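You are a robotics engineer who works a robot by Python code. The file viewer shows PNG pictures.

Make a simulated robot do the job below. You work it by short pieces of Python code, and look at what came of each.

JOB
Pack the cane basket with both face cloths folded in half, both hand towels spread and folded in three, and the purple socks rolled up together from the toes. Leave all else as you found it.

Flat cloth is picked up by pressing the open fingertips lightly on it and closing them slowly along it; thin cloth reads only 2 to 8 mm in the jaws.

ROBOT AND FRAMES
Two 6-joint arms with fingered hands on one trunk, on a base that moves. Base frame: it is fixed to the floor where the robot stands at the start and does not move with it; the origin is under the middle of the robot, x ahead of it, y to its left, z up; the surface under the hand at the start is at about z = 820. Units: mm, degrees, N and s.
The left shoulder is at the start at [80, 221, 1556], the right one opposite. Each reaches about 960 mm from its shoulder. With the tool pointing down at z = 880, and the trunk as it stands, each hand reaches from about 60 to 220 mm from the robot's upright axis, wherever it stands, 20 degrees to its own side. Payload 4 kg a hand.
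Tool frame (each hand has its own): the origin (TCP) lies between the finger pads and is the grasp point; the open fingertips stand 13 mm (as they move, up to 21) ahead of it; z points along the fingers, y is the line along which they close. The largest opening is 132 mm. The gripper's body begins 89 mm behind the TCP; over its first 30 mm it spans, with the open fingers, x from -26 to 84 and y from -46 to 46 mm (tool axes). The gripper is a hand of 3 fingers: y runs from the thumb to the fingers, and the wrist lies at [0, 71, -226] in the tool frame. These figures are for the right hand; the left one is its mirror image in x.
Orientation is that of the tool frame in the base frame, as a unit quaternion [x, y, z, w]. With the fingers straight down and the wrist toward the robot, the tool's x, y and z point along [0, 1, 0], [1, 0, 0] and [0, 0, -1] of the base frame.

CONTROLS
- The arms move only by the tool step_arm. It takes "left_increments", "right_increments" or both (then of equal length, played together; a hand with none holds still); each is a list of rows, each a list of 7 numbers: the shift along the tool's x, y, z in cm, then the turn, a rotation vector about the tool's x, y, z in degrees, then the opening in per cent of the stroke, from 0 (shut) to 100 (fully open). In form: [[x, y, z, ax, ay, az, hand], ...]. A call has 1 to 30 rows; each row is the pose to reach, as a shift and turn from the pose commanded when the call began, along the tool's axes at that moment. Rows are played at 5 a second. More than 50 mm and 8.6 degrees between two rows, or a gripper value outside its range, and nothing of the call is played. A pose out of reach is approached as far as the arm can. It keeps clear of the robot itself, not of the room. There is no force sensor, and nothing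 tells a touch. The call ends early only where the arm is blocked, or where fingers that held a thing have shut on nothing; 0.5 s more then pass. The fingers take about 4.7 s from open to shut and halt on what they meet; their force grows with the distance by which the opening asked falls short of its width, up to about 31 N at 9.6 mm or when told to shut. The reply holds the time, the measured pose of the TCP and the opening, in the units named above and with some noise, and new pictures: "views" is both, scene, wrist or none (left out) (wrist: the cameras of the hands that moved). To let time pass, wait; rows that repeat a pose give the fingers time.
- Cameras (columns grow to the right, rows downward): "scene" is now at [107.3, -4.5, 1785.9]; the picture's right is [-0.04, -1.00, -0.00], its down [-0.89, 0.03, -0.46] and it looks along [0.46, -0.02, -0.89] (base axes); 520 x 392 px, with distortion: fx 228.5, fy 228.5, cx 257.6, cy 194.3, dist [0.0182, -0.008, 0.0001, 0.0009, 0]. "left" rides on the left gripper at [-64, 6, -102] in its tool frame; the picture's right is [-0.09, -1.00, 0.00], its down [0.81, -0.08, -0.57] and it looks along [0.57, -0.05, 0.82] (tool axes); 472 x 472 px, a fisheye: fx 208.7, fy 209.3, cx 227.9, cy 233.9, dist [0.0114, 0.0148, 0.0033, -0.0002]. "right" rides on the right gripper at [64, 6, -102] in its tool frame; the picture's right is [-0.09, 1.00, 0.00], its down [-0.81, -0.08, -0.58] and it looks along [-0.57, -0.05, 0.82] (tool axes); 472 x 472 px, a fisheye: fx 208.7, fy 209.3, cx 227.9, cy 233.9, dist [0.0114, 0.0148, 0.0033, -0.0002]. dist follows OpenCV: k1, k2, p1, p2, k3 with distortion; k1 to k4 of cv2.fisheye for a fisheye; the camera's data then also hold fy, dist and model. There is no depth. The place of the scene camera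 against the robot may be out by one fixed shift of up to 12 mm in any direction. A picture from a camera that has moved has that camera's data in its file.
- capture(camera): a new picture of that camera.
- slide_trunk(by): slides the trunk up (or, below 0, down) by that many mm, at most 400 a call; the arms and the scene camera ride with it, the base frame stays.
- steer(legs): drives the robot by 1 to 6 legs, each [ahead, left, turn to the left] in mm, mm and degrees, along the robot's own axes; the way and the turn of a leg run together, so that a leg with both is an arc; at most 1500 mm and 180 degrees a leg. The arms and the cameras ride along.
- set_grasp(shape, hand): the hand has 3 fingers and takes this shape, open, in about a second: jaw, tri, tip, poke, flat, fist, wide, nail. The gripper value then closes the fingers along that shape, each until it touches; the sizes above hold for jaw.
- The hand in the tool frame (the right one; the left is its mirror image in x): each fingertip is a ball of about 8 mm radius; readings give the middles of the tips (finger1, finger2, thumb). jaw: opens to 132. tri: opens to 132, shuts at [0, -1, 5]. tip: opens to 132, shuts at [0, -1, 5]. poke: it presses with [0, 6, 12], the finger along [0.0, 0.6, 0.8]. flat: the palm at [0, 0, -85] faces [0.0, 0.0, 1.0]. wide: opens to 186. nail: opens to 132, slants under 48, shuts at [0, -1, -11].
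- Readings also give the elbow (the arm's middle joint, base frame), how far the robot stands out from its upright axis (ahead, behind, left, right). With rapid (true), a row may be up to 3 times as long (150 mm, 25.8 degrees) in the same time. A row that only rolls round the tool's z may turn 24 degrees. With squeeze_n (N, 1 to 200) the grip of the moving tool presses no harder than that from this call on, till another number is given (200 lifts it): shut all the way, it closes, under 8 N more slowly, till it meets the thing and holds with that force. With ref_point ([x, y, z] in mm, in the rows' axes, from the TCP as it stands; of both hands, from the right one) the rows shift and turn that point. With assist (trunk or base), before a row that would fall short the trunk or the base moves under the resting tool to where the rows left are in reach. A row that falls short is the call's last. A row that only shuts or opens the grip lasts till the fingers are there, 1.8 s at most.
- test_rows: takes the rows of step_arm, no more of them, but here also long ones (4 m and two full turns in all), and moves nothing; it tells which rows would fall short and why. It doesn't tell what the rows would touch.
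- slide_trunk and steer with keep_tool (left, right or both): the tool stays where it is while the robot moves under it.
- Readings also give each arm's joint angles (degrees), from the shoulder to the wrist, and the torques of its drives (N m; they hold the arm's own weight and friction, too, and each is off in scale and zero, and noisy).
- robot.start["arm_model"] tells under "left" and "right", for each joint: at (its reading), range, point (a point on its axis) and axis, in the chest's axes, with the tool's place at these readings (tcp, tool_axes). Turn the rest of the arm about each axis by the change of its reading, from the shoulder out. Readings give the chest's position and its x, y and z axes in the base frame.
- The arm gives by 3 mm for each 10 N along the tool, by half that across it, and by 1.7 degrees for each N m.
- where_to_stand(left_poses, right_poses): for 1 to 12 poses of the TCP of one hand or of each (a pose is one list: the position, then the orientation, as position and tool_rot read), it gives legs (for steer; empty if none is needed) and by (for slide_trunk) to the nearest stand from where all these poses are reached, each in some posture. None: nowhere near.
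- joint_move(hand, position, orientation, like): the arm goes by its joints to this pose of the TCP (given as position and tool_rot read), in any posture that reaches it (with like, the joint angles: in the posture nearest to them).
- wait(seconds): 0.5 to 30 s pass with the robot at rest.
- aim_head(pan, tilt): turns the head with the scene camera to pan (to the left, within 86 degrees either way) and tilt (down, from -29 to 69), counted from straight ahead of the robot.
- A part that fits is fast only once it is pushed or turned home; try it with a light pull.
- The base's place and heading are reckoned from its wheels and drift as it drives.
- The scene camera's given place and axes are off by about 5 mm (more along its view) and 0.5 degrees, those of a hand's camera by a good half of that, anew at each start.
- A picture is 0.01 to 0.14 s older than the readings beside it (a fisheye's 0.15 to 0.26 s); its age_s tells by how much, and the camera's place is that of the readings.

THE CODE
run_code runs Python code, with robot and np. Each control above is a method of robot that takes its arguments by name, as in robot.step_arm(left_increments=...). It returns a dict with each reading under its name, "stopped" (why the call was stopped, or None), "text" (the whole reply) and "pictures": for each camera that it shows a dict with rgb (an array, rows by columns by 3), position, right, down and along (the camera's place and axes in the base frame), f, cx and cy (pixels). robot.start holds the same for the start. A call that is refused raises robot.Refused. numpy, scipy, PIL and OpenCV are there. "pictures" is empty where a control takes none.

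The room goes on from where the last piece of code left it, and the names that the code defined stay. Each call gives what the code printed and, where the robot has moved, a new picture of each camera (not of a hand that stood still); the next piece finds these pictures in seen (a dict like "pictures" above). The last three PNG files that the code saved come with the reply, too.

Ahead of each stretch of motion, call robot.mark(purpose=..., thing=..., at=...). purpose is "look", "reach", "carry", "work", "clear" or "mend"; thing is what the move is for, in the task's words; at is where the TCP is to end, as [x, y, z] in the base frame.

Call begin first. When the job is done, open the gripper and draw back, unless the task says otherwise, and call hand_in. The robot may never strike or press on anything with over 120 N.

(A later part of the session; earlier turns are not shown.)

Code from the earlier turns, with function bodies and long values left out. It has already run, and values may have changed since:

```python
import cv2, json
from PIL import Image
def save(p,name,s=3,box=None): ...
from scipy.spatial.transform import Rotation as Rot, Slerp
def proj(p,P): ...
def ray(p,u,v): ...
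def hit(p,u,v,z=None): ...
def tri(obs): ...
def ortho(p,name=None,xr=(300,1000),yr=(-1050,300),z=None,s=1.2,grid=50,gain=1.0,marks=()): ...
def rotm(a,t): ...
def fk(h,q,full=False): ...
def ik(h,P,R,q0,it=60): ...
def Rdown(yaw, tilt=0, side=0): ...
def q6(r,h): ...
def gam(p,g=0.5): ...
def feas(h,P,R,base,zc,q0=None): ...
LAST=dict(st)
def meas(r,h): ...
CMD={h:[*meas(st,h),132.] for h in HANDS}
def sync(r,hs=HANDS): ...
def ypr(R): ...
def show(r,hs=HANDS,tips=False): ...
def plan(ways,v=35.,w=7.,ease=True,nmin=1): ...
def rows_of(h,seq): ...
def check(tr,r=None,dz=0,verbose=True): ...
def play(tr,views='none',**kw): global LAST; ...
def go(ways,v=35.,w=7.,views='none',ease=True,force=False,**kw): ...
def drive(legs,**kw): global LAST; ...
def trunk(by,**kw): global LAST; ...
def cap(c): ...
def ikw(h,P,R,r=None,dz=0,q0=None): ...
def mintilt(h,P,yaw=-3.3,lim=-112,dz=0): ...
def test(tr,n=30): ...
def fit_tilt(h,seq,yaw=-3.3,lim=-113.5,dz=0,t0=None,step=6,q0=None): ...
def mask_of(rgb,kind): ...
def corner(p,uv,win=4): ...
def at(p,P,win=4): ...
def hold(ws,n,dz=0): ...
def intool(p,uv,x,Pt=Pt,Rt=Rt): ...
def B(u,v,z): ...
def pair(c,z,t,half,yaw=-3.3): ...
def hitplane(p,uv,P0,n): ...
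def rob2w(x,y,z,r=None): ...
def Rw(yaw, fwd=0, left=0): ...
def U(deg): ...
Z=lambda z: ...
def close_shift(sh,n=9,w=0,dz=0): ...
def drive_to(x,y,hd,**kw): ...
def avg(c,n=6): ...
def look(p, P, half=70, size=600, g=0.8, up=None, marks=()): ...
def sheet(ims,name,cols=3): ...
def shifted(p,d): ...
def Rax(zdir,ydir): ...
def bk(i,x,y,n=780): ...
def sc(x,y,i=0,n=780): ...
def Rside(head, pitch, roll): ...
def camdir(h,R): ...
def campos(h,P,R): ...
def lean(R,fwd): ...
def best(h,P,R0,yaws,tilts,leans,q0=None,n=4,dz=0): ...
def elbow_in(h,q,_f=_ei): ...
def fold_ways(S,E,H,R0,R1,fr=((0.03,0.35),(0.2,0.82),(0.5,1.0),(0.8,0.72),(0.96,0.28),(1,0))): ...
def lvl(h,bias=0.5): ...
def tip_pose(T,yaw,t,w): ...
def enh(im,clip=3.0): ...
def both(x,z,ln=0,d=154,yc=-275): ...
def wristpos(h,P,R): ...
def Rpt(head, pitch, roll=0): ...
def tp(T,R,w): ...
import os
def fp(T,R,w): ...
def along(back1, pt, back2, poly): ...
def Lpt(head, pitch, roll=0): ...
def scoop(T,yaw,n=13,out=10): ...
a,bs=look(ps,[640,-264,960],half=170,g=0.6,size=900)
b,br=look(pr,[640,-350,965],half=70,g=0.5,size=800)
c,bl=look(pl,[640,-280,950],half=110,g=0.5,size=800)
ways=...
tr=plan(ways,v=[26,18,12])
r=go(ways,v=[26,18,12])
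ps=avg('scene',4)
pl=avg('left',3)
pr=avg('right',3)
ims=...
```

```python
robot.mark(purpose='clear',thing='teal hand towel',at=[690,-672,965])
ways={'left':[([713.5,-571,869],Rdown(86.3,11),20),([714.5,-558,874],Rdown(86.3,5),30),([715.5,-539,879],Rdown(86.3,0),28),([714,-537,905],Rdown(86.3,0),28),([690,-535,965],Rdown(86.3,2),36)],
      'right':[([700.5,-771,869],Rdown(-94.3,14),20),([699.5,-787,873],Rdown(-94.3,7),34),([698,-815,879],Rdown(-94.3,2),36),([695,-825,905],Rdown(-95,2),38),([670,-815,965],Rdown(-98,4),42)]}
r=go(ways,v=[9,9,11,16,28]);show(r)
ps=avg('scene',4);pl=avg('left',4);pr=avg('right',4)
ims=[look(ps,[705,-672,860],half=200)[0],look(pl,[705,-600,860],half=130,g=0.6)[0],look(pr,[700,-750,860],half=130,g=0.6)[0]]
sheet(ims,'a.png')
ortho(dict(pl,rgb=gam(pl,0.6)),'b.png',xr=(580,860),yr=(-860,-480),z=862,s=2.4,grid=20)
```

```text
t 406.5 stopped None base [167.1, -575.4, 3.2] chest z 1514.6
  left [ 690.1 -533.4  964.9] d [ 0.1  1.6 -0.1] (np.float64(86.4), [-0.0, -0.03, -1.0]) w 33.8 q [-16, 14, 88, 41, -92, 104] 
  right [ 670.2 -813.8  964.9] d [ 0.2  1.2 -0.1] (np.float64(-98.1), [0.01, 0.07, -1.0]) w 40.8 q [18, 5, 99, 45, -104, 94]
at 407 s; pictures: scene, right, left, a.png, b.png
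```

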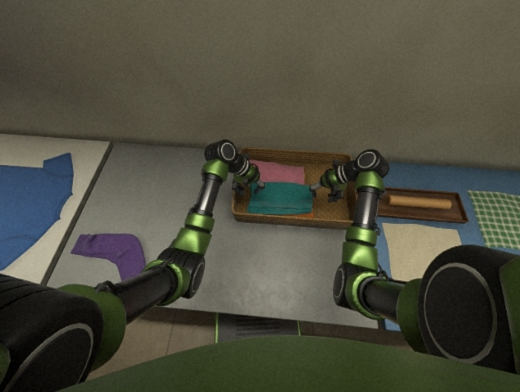

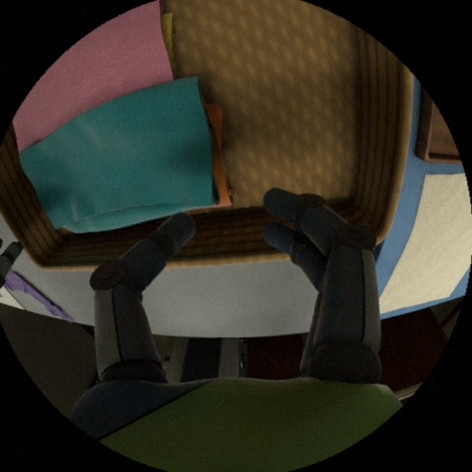

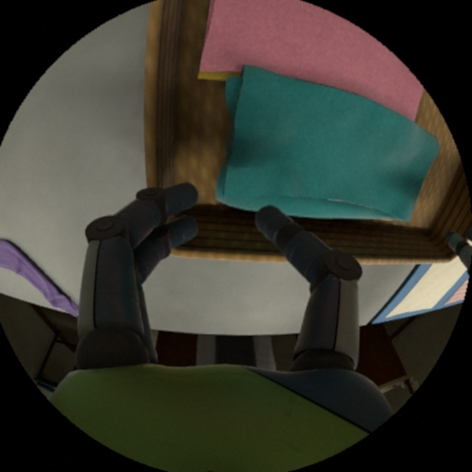

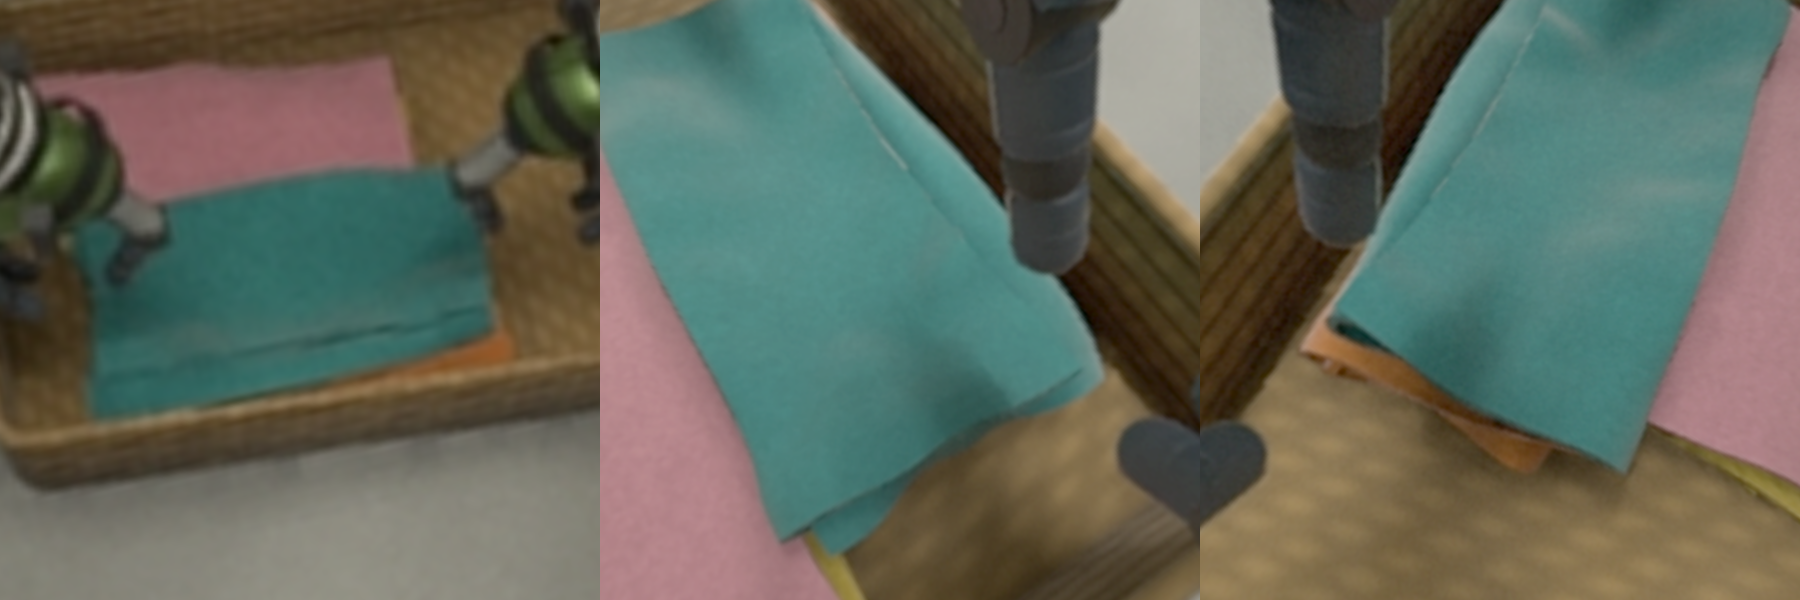

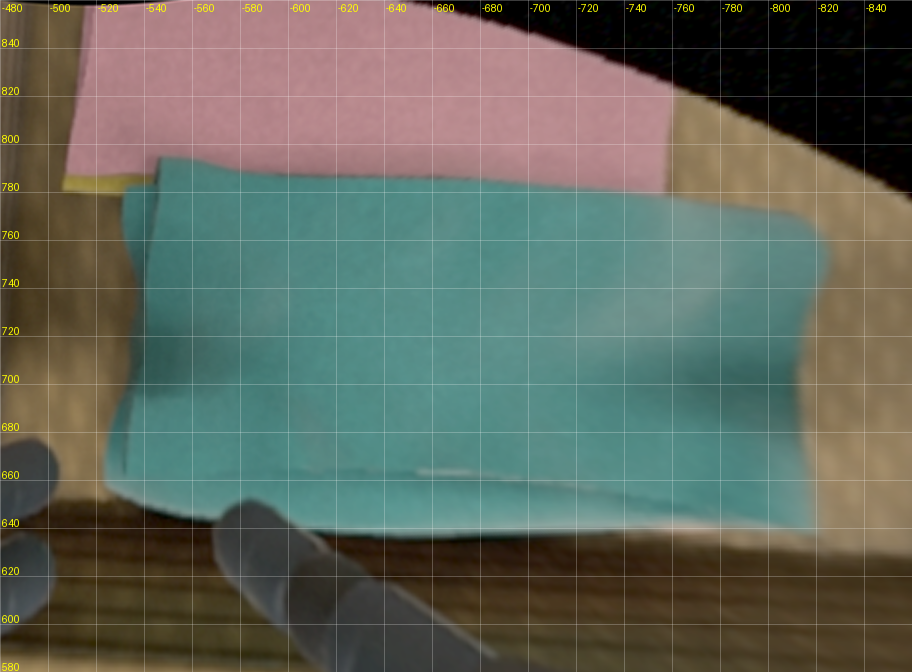

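```python
def fake(x,y,hd,cz):
    A=rotm([0,0,1],np.radians(hd));r=dict(LAST)
    b=np.array([*LAST['robot x, y, heading'][:2],0]);A0=np.array(LAST['chest axes']).T
    off=A0.T@(np.array(LAST['chest position'])-b);off[2]=cz
    r['chest position']=(np.array([x,y,0])+A@off).tolist();r['chest axes']=A.T.tolist();return r
strokes=[([315,-150,835],34),([365,-118,838],34),([425,-78,842],40),([490,-20,848],65),([520,70,852],86),([525,140,855],86)]
def score(x,y,hd,cz,verbose=False):
    r=fake(x,y,hd,cz);bad=0;mg=99
    for P,d in strokes:
        q=np.array([0,0,100,40,-90,100.]);row=[]
        for t,s in ((0,25),(25,10),(50,0),(0,25),(-25,45),(-50,60)):
            q,e=ikw('right',np.array(P)+U(d)*s,Rdown(d-180,t),r=r,q0=q)
            m=min(115-abs(q[4]),172-abs(q[5]),147-q[2],(q[2]-15)/2,abs(q[4])-15)
            if e>1 or (q[0]>10 and q[1]<-22): bad+=1
            else: mg=min(mg,m)
            if t in (50,-50): row.append((t,q.round().astype(int).tolist(),round(e)))
        if verbose: print(P,d,row)
    return bad,round(mg)
res=[]
for x in (-120,-50,20):
  for y in (-100,20,140):
    for hd in (-30,-15,0):
      for cz in (1415,1515):
        res.append((score(x,y,hd,cz),x,y,hd,cz))
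res.sort(key=lambda a:(a[0][0],-a[0][1]));print(res[:12])
```

```text
[((2, 8), -50, 140, 0, 1415), ((3, 7), 20, 140, -30, 1415), ((4, -1), -50, 140, -15, 1415), ((5, 9), 20, 140, -15, 1415), ((5, 4), 20, 20, -15, 1415), ((5, 2), 20, 20, 0, 1415), ((5, -1), 20, 140, 0, 1515), ((6, -1), 20, 140, -15, 1515), ((7, 5), -50, 20, 0, 1415), ((7, 2), 20, 20, 0, 1515), ((7, 1), -50, 20, -15, 1415), ((8, 11), 20, 140, 0, 1415)]
at 407 s; pictures: none, as the robot has not moved
```

```python
score(-50,140,0,1415,True);print();score(20,140,-30,1415,True)
res=[]
for x in (-90,-50,-10,30):
  for y in (80,140,200,260):
    for hd in (-25,-10,5):
      for cz in (1300,1360,1415):
        res.append((score(x,y,hd,cz),x,y,hd,cz))
res.sort(key=lambda a:(a[0][0],-a[0][1]));print(res[:12])
ps=avg('scene',8)
ortho(shifted(dict(ps,rgb=gam(ps,0.7)),[-7,-5,0]),'a.png',xr=(250,650),yr=(-250,250),z=825,s=2,grid=50)
```

```text
[315, -150, 835] 34 [(50, [61, -21, 96, 89, -94, 75], 0), (-50, [-4, 10, 83, -5, -102, 150], 0)]
[365, -118, 838] 34 [(50, [45, -21, 96, 93, -80, 75], 0), (-50, [-8, 19, 71, -4, -99, 153], 0)]
[425, -78, 842] 40 [(50, [31, -14, 92, 94, -71, 77], 0), (-50, [-13, 30, 55, -4, -94, 153], 0)]
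[490, -20, 848] 65 [(50, [20, 5, 73, 91, -85, 78], 0), (-50, [-23, 38, 42, -7, -88, 139], 0)]
[520, 70, 852] 86 [(50, [8, 21, 52, 89, -94, 73], 0), (-50, [-34, 44, 32, -8, -82, 129], 0)]
[525, 140, 855] 86 [(50, [0, 20, 53, 91, -86, 74], 0), (-50, [-38, 50, 22, -7, -79, 134], 28)]

[315, -150, 835] 34 [(50, [19, -18, 94, 92, -83, 76], 0), (-50, [-35, 18, 71, -5, -99, 151], 0)]
[365, -118, 838] 34 [(50, [6, -16, 92, 95, -71, 76], 0), (-50, [-38, 29, 56, -4, -94, 154], 0)]
[425, -78, 842] 40 [(50, [-5, -8, 86, 96, -65, 77], 0), (-50, [-42, 45, 28, -4, -82, 153], 0)]
[490, -20, 848] 65 [(50, [-13, 13, 63, 92, -82, 76], 0), (-50, [-52, 49, 22, -7, -79, 138], 19)]
[520, 70, 852] 86 [(50, [-24, 34, 29, 89, -92, 64], 0), (-50, [-62, 56, 10, -8, -71, 128], 33)]
[525, 140, 855] 86 [(50, [-31, 34, 30, 92, -85, 64], 0), (-50, [-66, 48, 30, -7, -83, 131], 59)]
[((0, 10), -50, 200, 5, 1415), ((0, 10), -10, 260, -10, 1415), ((0, 8), -50, 260, -10, 1360), ((0, 8), 30, 260, -25, 1415), ((0, 7), -90, 260, 5, 1360), ((0, 7), -50, 260, 5, 1415), ((0, 7), 30, 200, -10, 1415), ((0, 7), 30, 260, -25, 1360), ((0, 6), -90, 200, 5, 1360), ((0, 6), -10, 260, -25, 1360), ((0, 6), -10, 260, -10, 1360), ((0, 6), 30, 200, -25, 1360)]
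at 407 s; pictures: a.png
```

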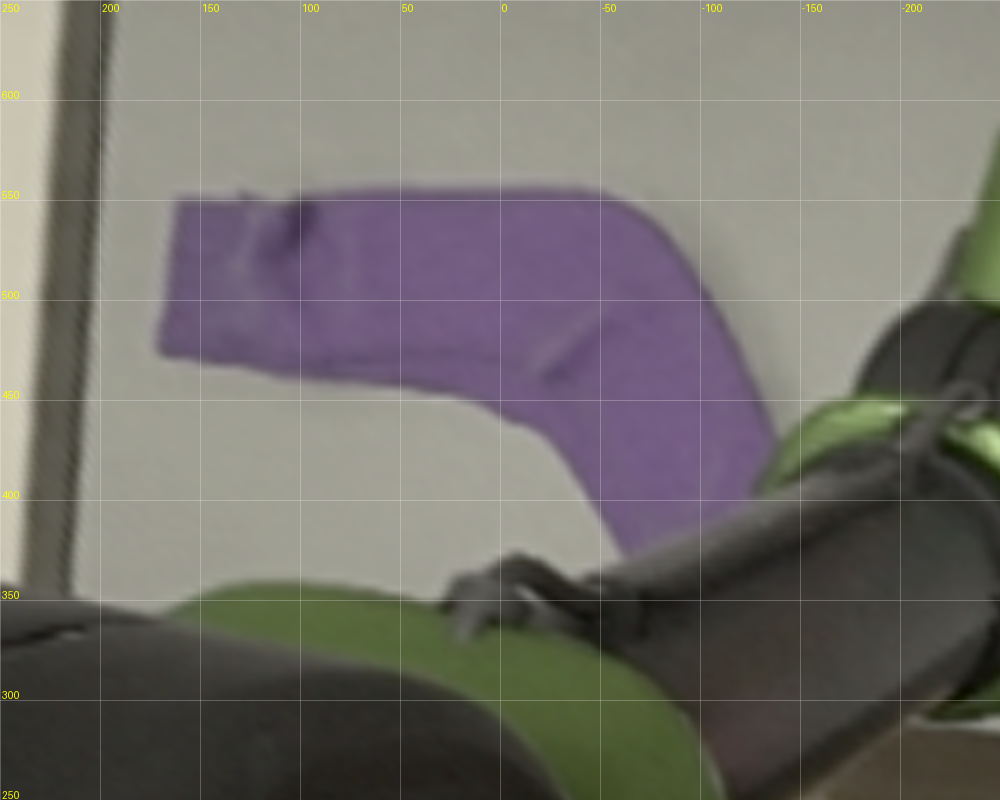

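```python
res=[(score(x,y,hd,1415),x,y,hd) for x in (0,30,60) for y in (150,180,200) for hd in (-14,-8,-2)]
res.sort(key=lambda a:(a[0][0],-a[0][1]));print(res[:8])
robot.mark(purpose='reach',thing='purple socks',at=[315,-150,840])
r=drive_to(20,190,-8.0);show(r)
ps=avg('scene',8)
ortho(shifted(dict(ps,rgb=gam(ps,0.7)),[-7,-5,0]),'a.png',xr=(250,650),yr=(-250,250),z=825,s=2,grid=50)
```

```text
[((0, 10), 30, 200, -14), ((0, 9), 0, 200, -8), ((0, 6), 0, 200, -2), ((1, 14), 0, 200, -14), ((1, 12), 0, 180, -14), ((1, 5), 30, 180, -14), ((1, 5), 30, 200, -8), ((1, 4), 0, 180, -8)]
t 411.2 stopped None base [19.2, 180.1, -8.2] chest z 1514.6
  left [542.6 122.7 964.9] d [0. 0. 0.] (np.float64(75.4), [-0.01, -0.04, -1.0]) w 33.8 q [-16, 14, 88, 41, -92, 104] 
  right [ 469.3 -148.2  965.5] d [0. 0. 0.] (np.float64(-109.2), [0.02, 0.07, -1.0]) w 41.0 q [18, 5, 99, 45, -104, 94]
at 411 s; pictures: scene, right, left, a.png
```

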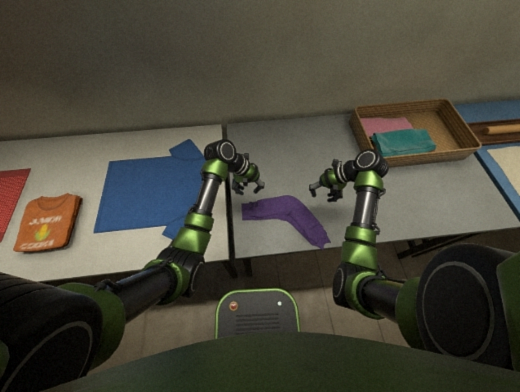

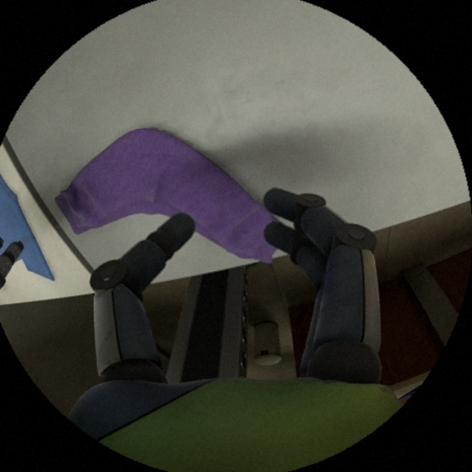

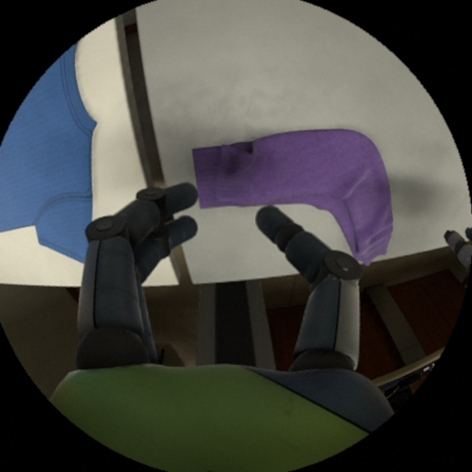

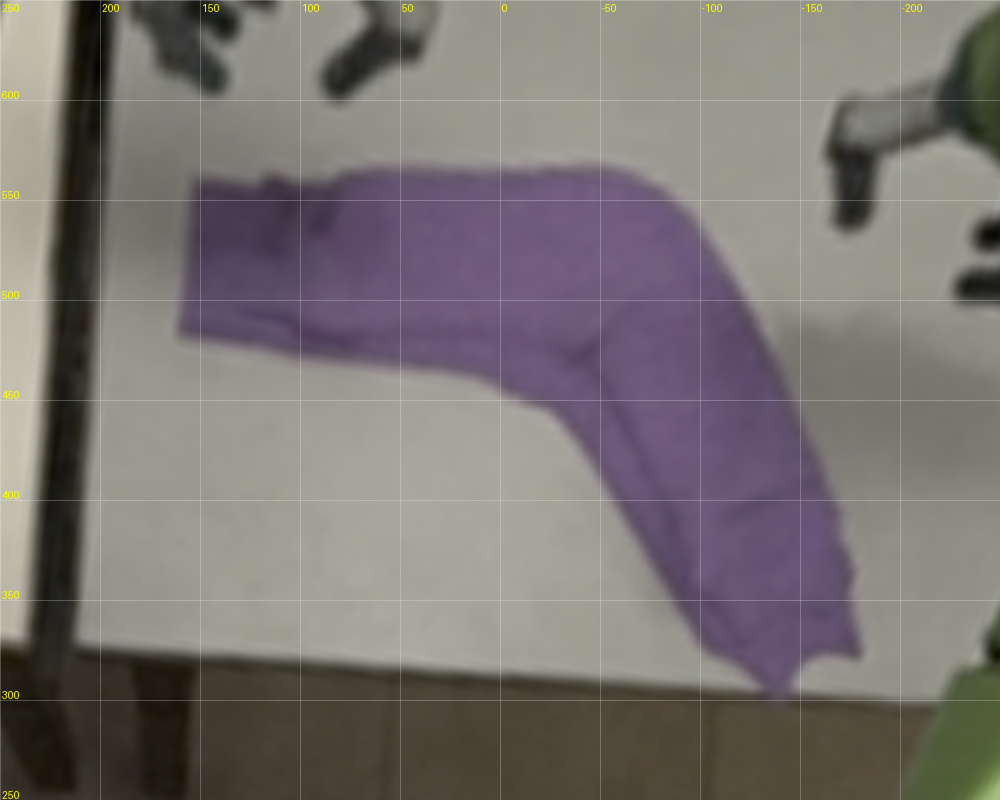

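```python
pl=avg('left',12);pr=avg('right',12);ps=avg('scene',12)
def enh2(im,clip=3.0):
    g=im.astype(float).mean(2).astype(np.uint8)
    g=cv2.createCLAHE(clip,(4,4)).apply(g).astype(float)
    g=g+1.0*(g-cv2.GaussianBlur(g,(0,0),6))
    return np.repeat(np.clip(g,0,255).astype(np.uint8)[...,None],3,2)
ortho(dict(pr,rgb=gam(pr,0.6)),'a.png',xr=(280,600),yr=(-220,100),z=825,s=3,grid=20)
ortho(dict(pl,rgb=gam(pl,0.6)),'b.png',xr=(280,600),yr=(-220,200),z=825,s=3,grid=20)
a=look(ps,[345,-135,825],half=70,g=0.6,size=600,up=[1,0,0])[0];b=look(pl,[345,-135,825],half=70,g=0.6,size=600)[0];c=look(pr,[345,-135,825],half=70,g=0.6,size=600)[0]
sheet([enh2(a),enh2(b),enh2(c)],'c.png')
```

```text
at 411 s; pictures: a.png, b.png, c.png
```

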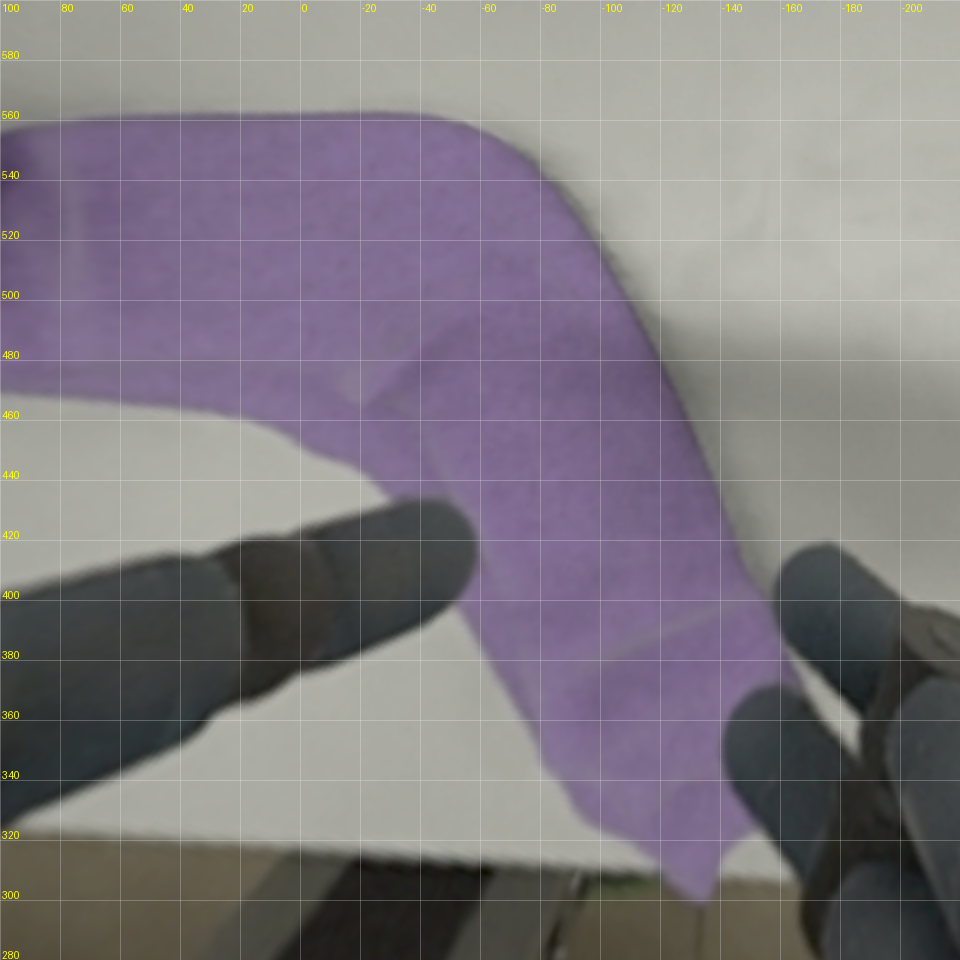

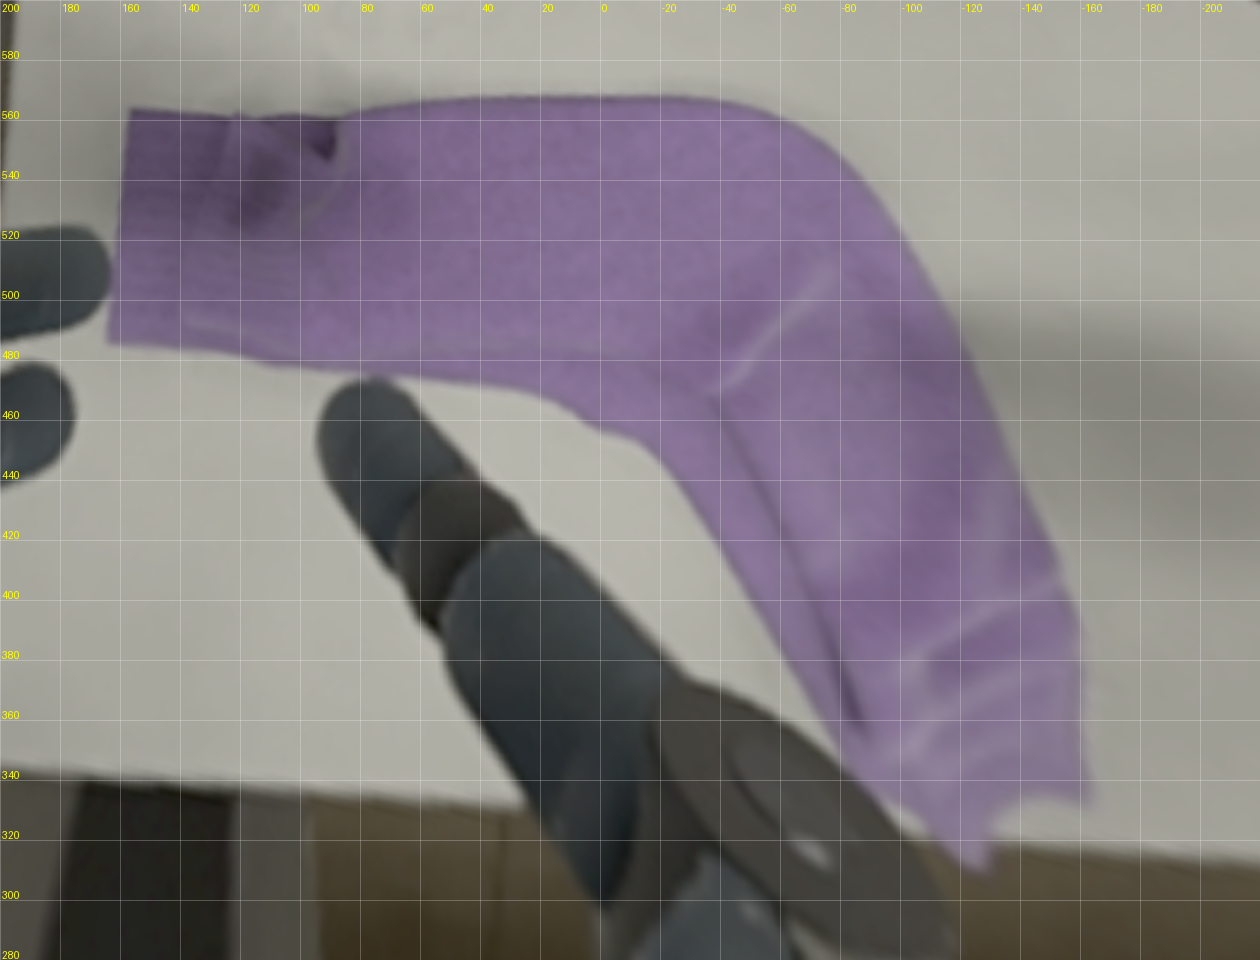

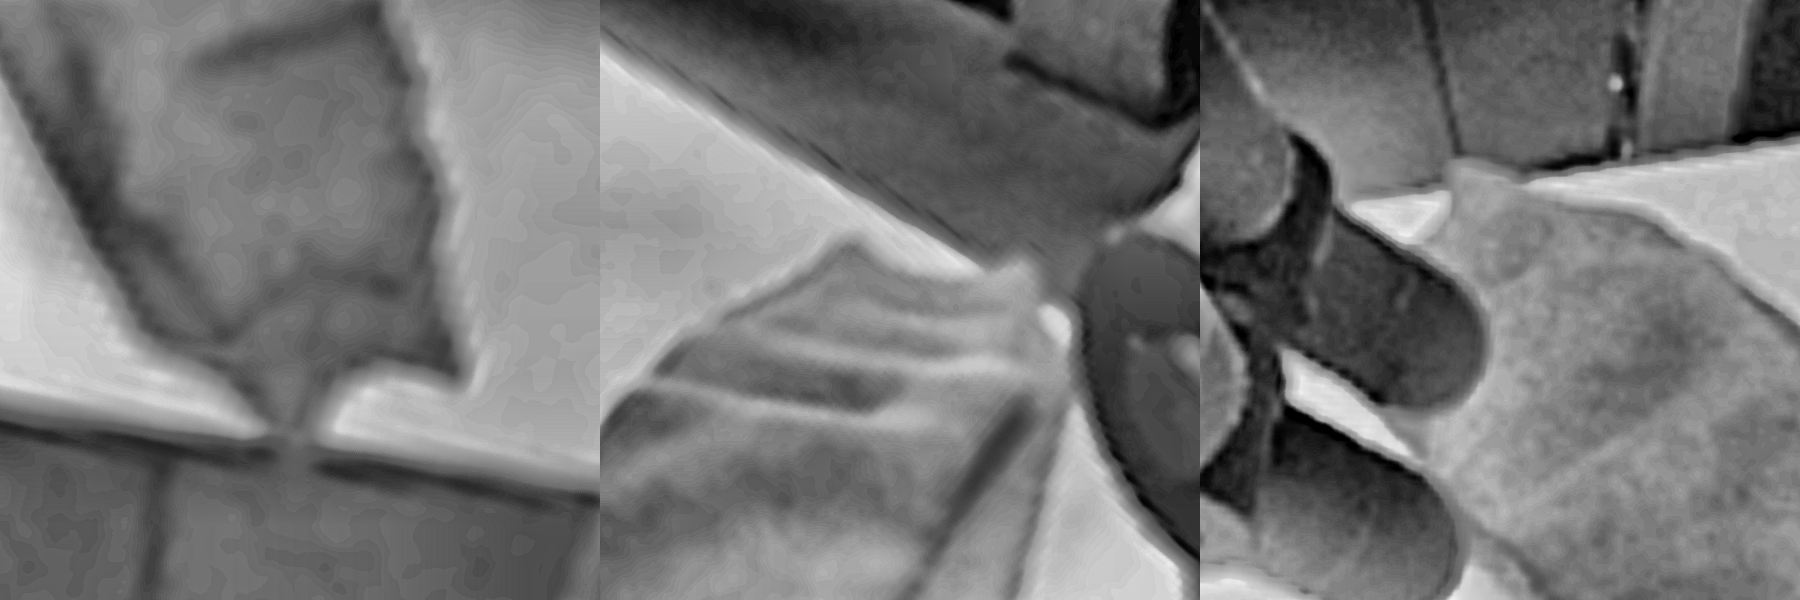

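```python
Rpre=Rdown(-153,14)
ways={'left':[([520,270,1035],lean(Rdown(92,6),4),36),([500,440,1090],lean(Rdown(112,8),14),36)],
      'right':[([400,-150,985],Rdown(-132,10),44),([326,-134,990],Rpre,46)]}
tr=plan(ways,v=36);check(tr);t=test(tr);print(t[:200])
assert 'every row' in t
r=play(tr)
r=trunk(-100);show(r,tips=True)
pr=avg('right',12)
ortho(dict(pr,rgb=gam(pr,0.6)),'a.png',xr=(270,450),yr=(-220,-40),z=825,s=5,grid=20)
a=np.array(Image.open('a.png'));b=ortho(dict(pr,rgb=gam(pr,0.6)),None,xr=(270,450),yr=(-220,-40),z=825,s=5)
Image.fromarray(np.hstack([a,enh2(b,4)])).save('a.png')
```

```text
left rows 12 maxerr 0 at 0 qmin [-14, -5, 90, 42, -105, 103] qmax [35, 13, 127, 57, -93, 109] maxdq 6.0
right rows 12 maxerr 0 at 11 qmin [19, -27, 99, 46, -103, 96] qmax [36, 4, 128, 51, -82, 110] maxdq 4.0
right hand would fall short: row 11, 12 (row 11: the arm would meet the robot's body; short by 10.0 mm and 3.0 degrees; the last pose is in reach with the trunk moved by -100.0 mm; with assist the rob
Traceback (most recent call last):
  File "code154", line 5, in <module>
    assert 'every row' in t
           ^^^^^^^^^^^^^^^^
AssertionError
at 411 s; pictures: scene
```

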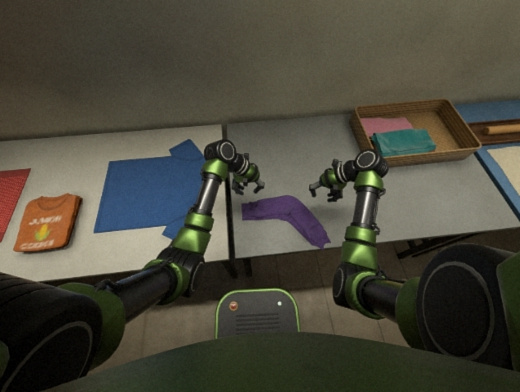

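```python
strokes=[([325,-132,835],27),([360,-113,838],27),([415,-88,842],32),([480,-35,848],62),([515,50,852],86),([520,110,855],86)]
for cz in (1415,1365,1315):
    print(cz,score(19,180,-8.2,cz));score(19,180,-8.2,cz,True)
print(score(-25,190,-8.2,1390));score(-25,190,-8.2,1390,True)
```

```text
1415 (4, 12)
[325, -132, 835] 27 [(50, [62, -25, 98, 88, -97, 73], 0), (-50, [-8, 7, 87, -5, -103, 152], 0)]
[360, -113, 838] 27 [(50, [51, -25, 99, 91, -86, 74], 0), (-50, [-11, 13, 80, -4, -102, 155], 0)]
[415, -88, 842] 32 [(50, [35, -21, 97, 93, -76, 76], 0), (-50, [-15, 21, 69, -4, -99, 154], 0)]
[480, -35, 848] 62 [(50, [22, -1, 80, 90, -92, 79], 0), (-50, [-28, 25, 64, -7, -96, 137], 0)]
[515, 50, 852] 86 [(50, [7, 14, 62, 87, -101, 76], 0), (-50, [-40, 27, 62, -8, -94, 125], 0)]
[520, 110, 855] 86 [(50, [0, 12, 65, 89, -94, 77], 0), (-50, [-45, 35, 49, -7, -90, 131], 0)]
1365 (5, 4)
[325, -132, 835] 27 [(50, [62, -27, 108, 89, -98, 81], 0), (-50, [-8, 7, 95, -5, -111, 152], 0)]
[360, -113, 838] 27 [(50, [51, -28, 109, 90, -86, 82], 0), (-50, [-11, 13, 88, -4, -110, 154], 0)]
[415, -88, 842] 32 [(50, [35, -23, 107, 91, -76, 84], 0), (-50, [-15, 21, 78, -4, -107, 154], 0)]
[480, -35, 848] 62 [(50, [22, -3, 90, 90, -92, 88], 0), (-50, [-28, 24, 73, -7, -105, 136], 0)]
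[515, 50, 852] 86 [(50, [7, 12, 74, 89, -101, 86], 0), (-50, [-40, 26, 71, -8, -103, 124], 0)]
[520, 110, 855] 86 [(50, [0, 10, 76, 90, -94, 87], 0), (-50, [-45, 33, 60, -8, -100, 129], 0)]
1315 (8, 2)
[325, -132, 835] 27 [(50, [62, -29, 118, 90, -98, 89], 0), (-50, [-8, 8, 102, -5, -115, 151], 23)]
[360, -113, 838] 27 [(50, [51, -29, 119, 90, -86, 90], 0), (-50, [-11, 14, 95, -5, -115, 153], 17)]
[415, -88, 842] 32 [(50, [35, -24, 116, 89, -76, 92], 0), (-50, [-15, 22, 85, -5, -115, 153], 2)]
[480, -35, 848] 62 [(50, [22, -3, 99, 90, -92, 96], 0), (-50, [-28, 25, 80, -7, -113, 135], 0)]
[515, 50, 852] 86 [(50, [7, 11, 83, 91, -101, 94], 0), (-50, [-40, 27, 78, -9, -111, 123], 0)]
[520, 110, 855] 86 [(50, [0, 10, 86, 90, -94, 95], 0), (-50, [-45, 33, 68, -8, -108, 128], 0)]
(2, 10)
[325, -132, 835] 27 [(50, [53, -22, 101, 90, -88, 79], 0), (-50, [-7, 14, 82, -5, -105, 151], 0)]
[360, -113, 838] 27 [(50, [42, -22, 101, 92, -78, 79], 0), (-50, [-9, 20, 74, -4, -103, 153], 0)]
[415, -88, 842] 32 [(50, [30, -16, 97, 93, -71, 81], 0), (-50, [-13, 29, 61, -4, -99, 153], 0)]
[480, -35, 848] 62 [(50, [20, 5, 78, 90, -90, 83], 0), (-50, [-25, 32, 57, -7, -96, 135], 0)]
[515, 50, 852] 86 [(50, [7, 21, 56, 88, -101, 77], 0), (-50, [-37, 33, 56, -8, -94, 122], 0)]
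[520, 110, 855] 86 [(50, [0, 19, 59, 89, -94, 79], 0), (-50, [-41, 41, 41, -8, -89, 128], 0)]
at 411 s; pictures: none, as the robot has not moved
```

```python
r=drive_to(-48,195,-8.2)
ways={'left':[([470,280,1035],lean(Rdown(92,6),4),36),([440,450,1090],lean(Rdown(112,8),14),36)],
      'right':[([365,-135,985],Rdown(-132,10),44),([326,-134,990],Rpre,46)]}
tr=plan(ways,v=36);check(tr);t=test(tr);print(t[:200])
assert 'every row' in t
r=play(tr)
r=trunk(-100);show(r,tips=True)
pr=avg('right',12)
ortho(dict(pr,rgb=gam(pr,0.6)),'a.png',xr=(270,450),yr=(-220,-40),z=825,s=5,grid=20)
a=np.array(Image.open('a.png'));b=ortho(dict(pr,rgb=gam(pr,0.6)),None,xr=(270,450),yr=(-220,-40),z=825,s=5)
Image.fromarray(np.hstack([a,enh2(b,4)])).save('a.png')
```

```text
left rows 12 maxerr 0 at 0 qmin [-14, -5, 89, 42, -104, 104] qmax [35, 13, 127, 57, -93, 109] maxdq 6.0
right rows 12 maxerr 0 at 10 qmin [19, -18, 99, 46, -103, 96] qmax [28, 4, 122, 49, -78, 118] maxdq 3.0
every row is in reach
left fingertips at the last pose, as now bent (base frame): [[442.0, 478.0, 1083.0], [420.0, 469.0, 1077.0], [448.0, 425.0, 1092.0]]
right fingertips at the last pose, as now ben
t 418.6 stopped None base [-47.5, 198.7, -8.2] chest z 1414.3
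  left [438.2 450.3 990.9] d [0. 0. 0.] (np.float64(109.6), [0.29, -0.13, -0.95]) w 33.9 q [35, -5, 127, 57, -104, 104] [[-12.7, 25.7, 5.0], [11.9, 26.1, 4.5], [0.1, -27.5, 4.5]]
  right [ 324.1 -133.1  891.9] d [0. 0. 0.] (np.float64(-152.9), [0.22, 0.11, -0.97]) w 45.5 q [28, -18, 122, 48, -78, 118] [[10.7, 31.0, 5.2], [-11.9, 31.1, 4.6], [0.0, -32.6, 3.3]]
at 419 s; pictures: scene, right, left, a.png
```

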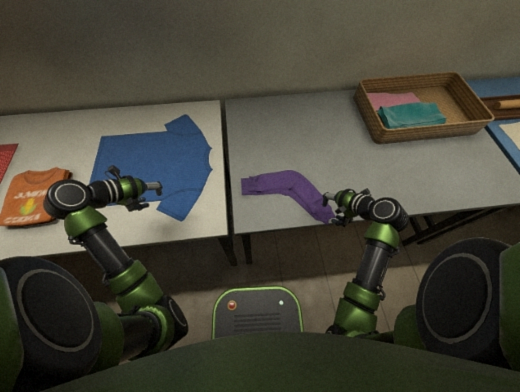

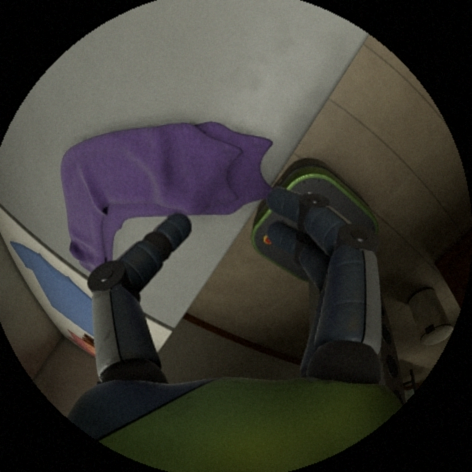

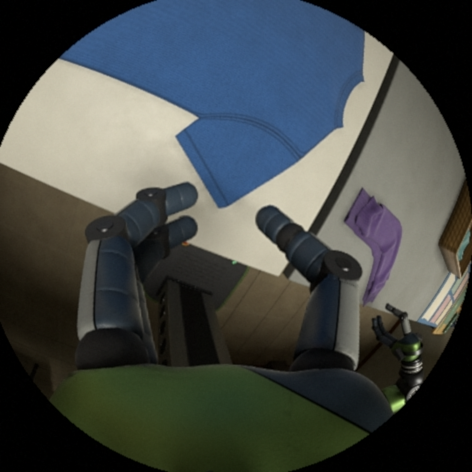

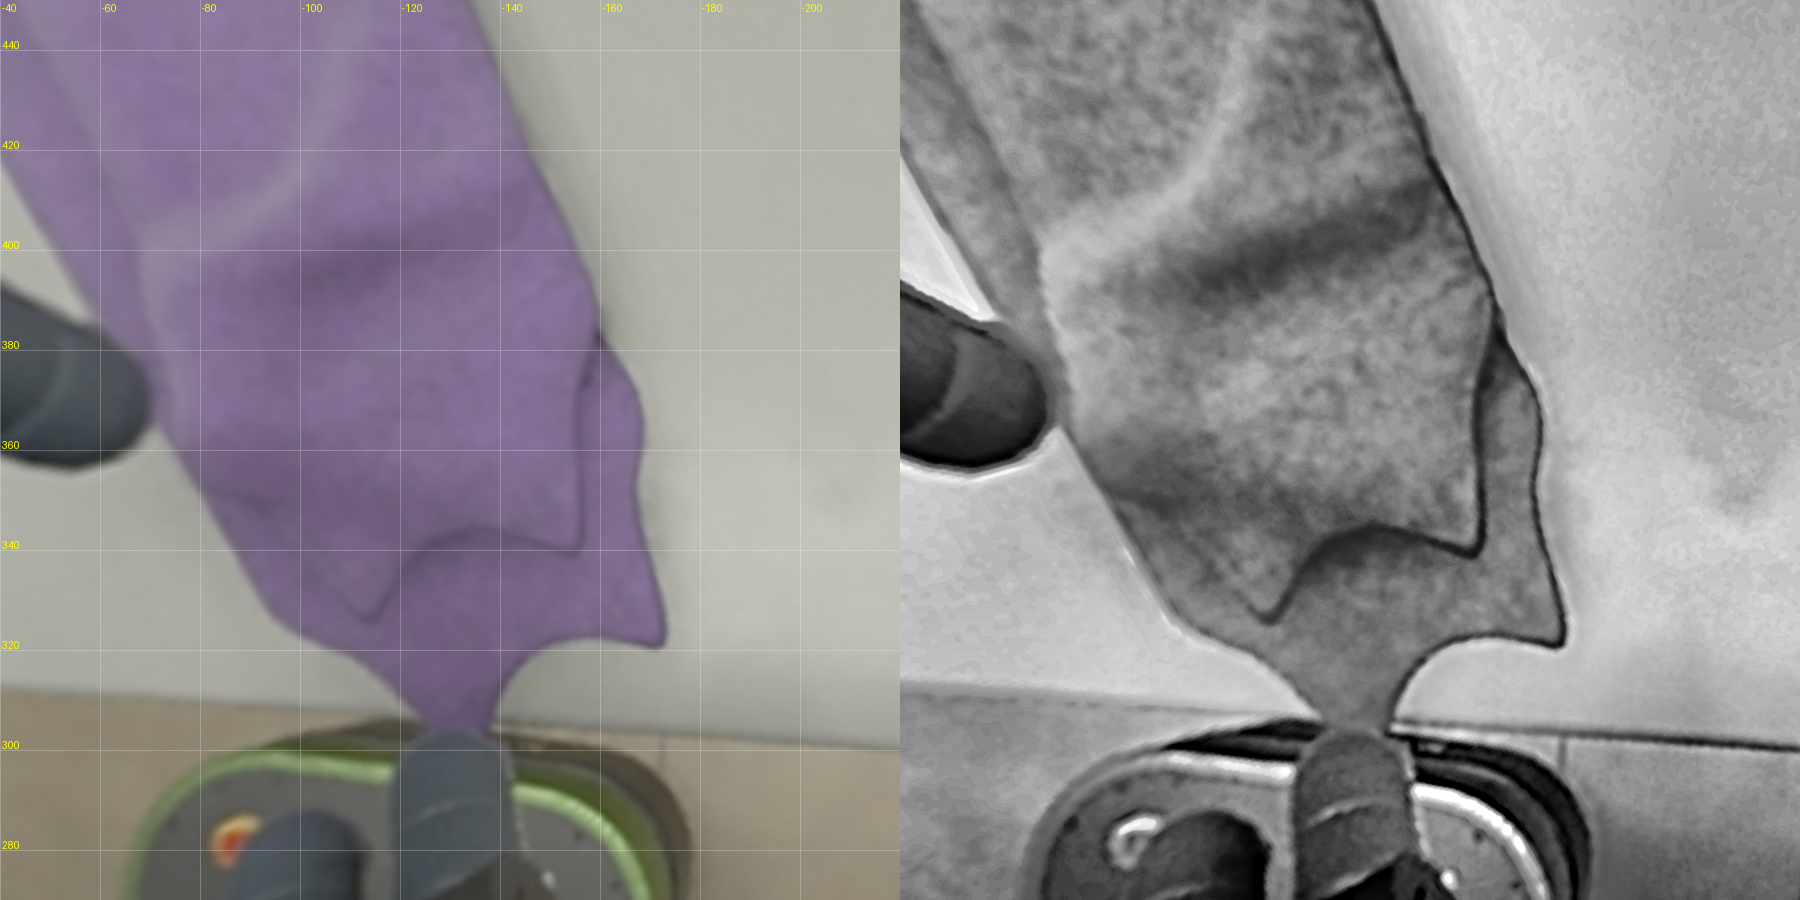

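```python
def TF(O,d,T,F,lat=0):
    # right-hand pose from thumb centre T=(s,z) and finger centre F=(s,z) in the upright plane through O along heading d
    T=np.array(T,float);F=np.array(F,float);v=T-F;t=np.degrees(np.arctan2(v[1],v[0]));R=Rdown(d-180,t);m=(T+F)/2
    P=np.r_[np.array(O[:2],float)+U(d)[:2]*m[0]+U(d+90)[:2]*lat,m[1]]-4.5*R[:,2]
    return P,R,float(max(0,np.linalg.norm(v)-17.5))
def TFrows(O,d,keys,step=5.,lat=0):
    rows=[]
    for a,b in zip(keys[:-1],keys[1:]):
        a=np.array(a,float);b=np.array(b,float);n=max(1,int(np.ceil(np.linalg.norm(b-a,axis=1).max()/step)))
        while True:
            seg=[TF(O,d,*(a+(b-a)*k/n),lat) for k in range(n+1)]
            if max(np.degrees(Rot.from_matrix(p[1].T@q[1]).magnitude()) for p,q in zip(seg[:-1],seg[1:]))<8: break
            n+=1
        rows+=seg[1:]
    return rows
O=np.array([345,-128.]);d=26
K=[((16,832.3),(-54,828.5)),((16,832.3),(-20,828.0)),((15,832.8),(-2,828.3))]
robot.mark(purpose='reach',thing='purple socks',at=np.round(TF(O,d,*K[-1])[0]).tolist())
tr=plan({'right':[TF(O,d,(16,848),(-54,843)),TF(O,d,*K[0])]},v=[18,8])
tr['right']+=TFrows(O,d,K,step=4.5)
ok=check(tr);t=test(tr);print(t[:200]);assert ok and 'every row' in t
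r=play(tr,squeeze_n=12);show(r,['right'],tips=True)
pr=avg('right',6);pl=avg('left',6)
C=np.r_[O,832]
sheet([look(pr,C,half=70,g=0.55,size=800)[0],look(pl,C,half=90,g=0.55,size=800)[0]],'a.png',2)
```

```text
right rows 19 maxerr 0 at 17 qmin [20, -17, 111, 36, -77, 114] qmax [27, -14, 120, 49, -68, 123] maxdq 5.0
every row is in reach
right fingertips at the last pose, as now bent (base frame): [[330.0, -149.0, 821.0], [319.0, -128.0, 821.0], [379.0, -112.0, 838.0]]
t 422.8 stopped None base [-47.6, 198.7, -8.2] chest z 1414.4
  right [ 341.6 -127.2  842.8] d [-8.2 -1.5  7.9] (np.float64(-154.3), [0.19, 0.1, -0.98]) w 34.6 q [24, -16, 113, 46, -70, 117] [[11.8, 14.5, 3.3], [-11.4, 42.0, 5.0], [-0.2, -12.7, -0.5]]
at 424 s; pictures: scene, right, left, a.png
```

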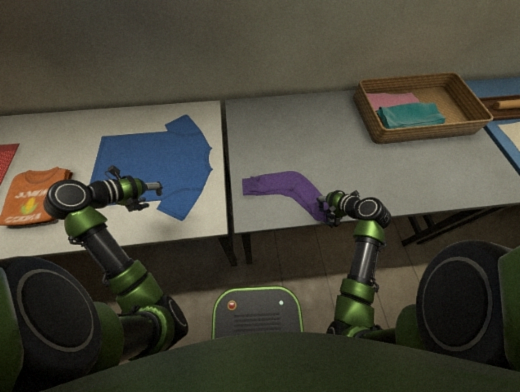

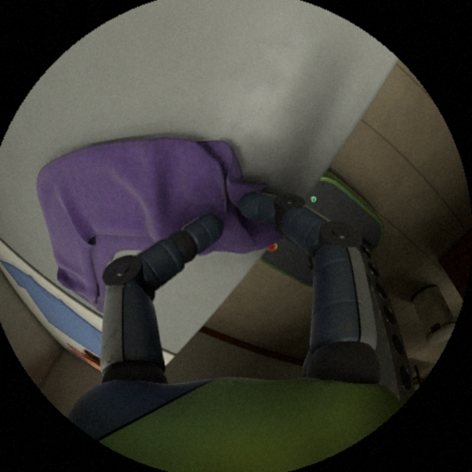

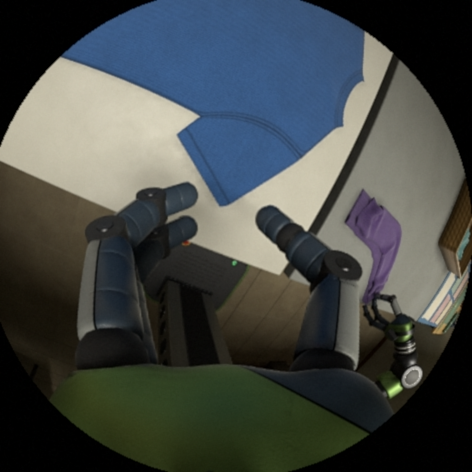

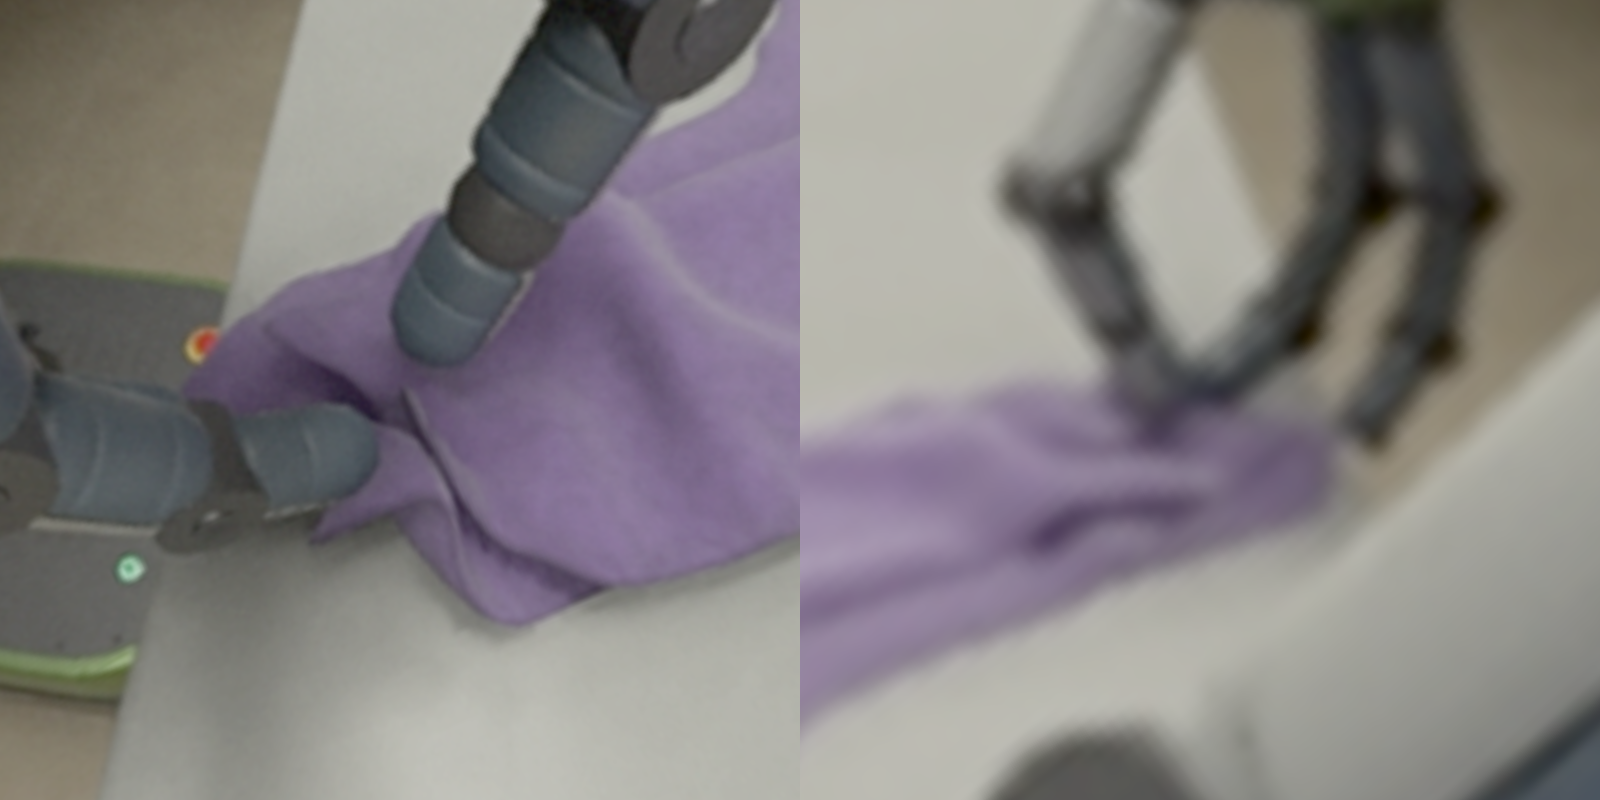

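```python
robot.mark(purpose='mend',thing='purple socks',at=[330,-134,875])
sync(LAST,['right'])
P0,R0,_=CMD['right'];CMD['right'][2]=30.
r=go({'right':[(P0+[-4,-2,6],R0,40),([330,-134,875],Rdown(-154,8),46)]},v=[8,14],squeeze_n=200);show(r,['right'],tips=True)
pr=avg('right',12)
ortho(dict(pr,rgb=gam(pr,0.6)),'a.png',xr=(270,450),yr=(-220,-40),z=825,s=5,grid=20)
a=np.array(Image.open('a.png'));b=ortho(dict(pr,rgb=gam(pr,0.6)),None,xr=(270,450),yr=(-220,-40),z=825,s=5)
Image.fromarray(np.hstack([a,enh2(b,4)])).save('a.png')
```

```text
t 426.2 stopped None base [-47.4, 198.7, -8.2] chest z 1414.3
  right [ 336.8 -132.8  865.7] d [ 6.8  1.2 -9.3] (np.float64(-153.7), [0.17, 0.07, -0.98]) w 44.5 q [24, -16, 118, 43, -74, 120] [[11.4, 31.4, 4.4], [-11.9, 30.6, 4.4], [0.2, -31.3, 4.4]]
at 426 s; pictures: scene, right, left, a.png
```

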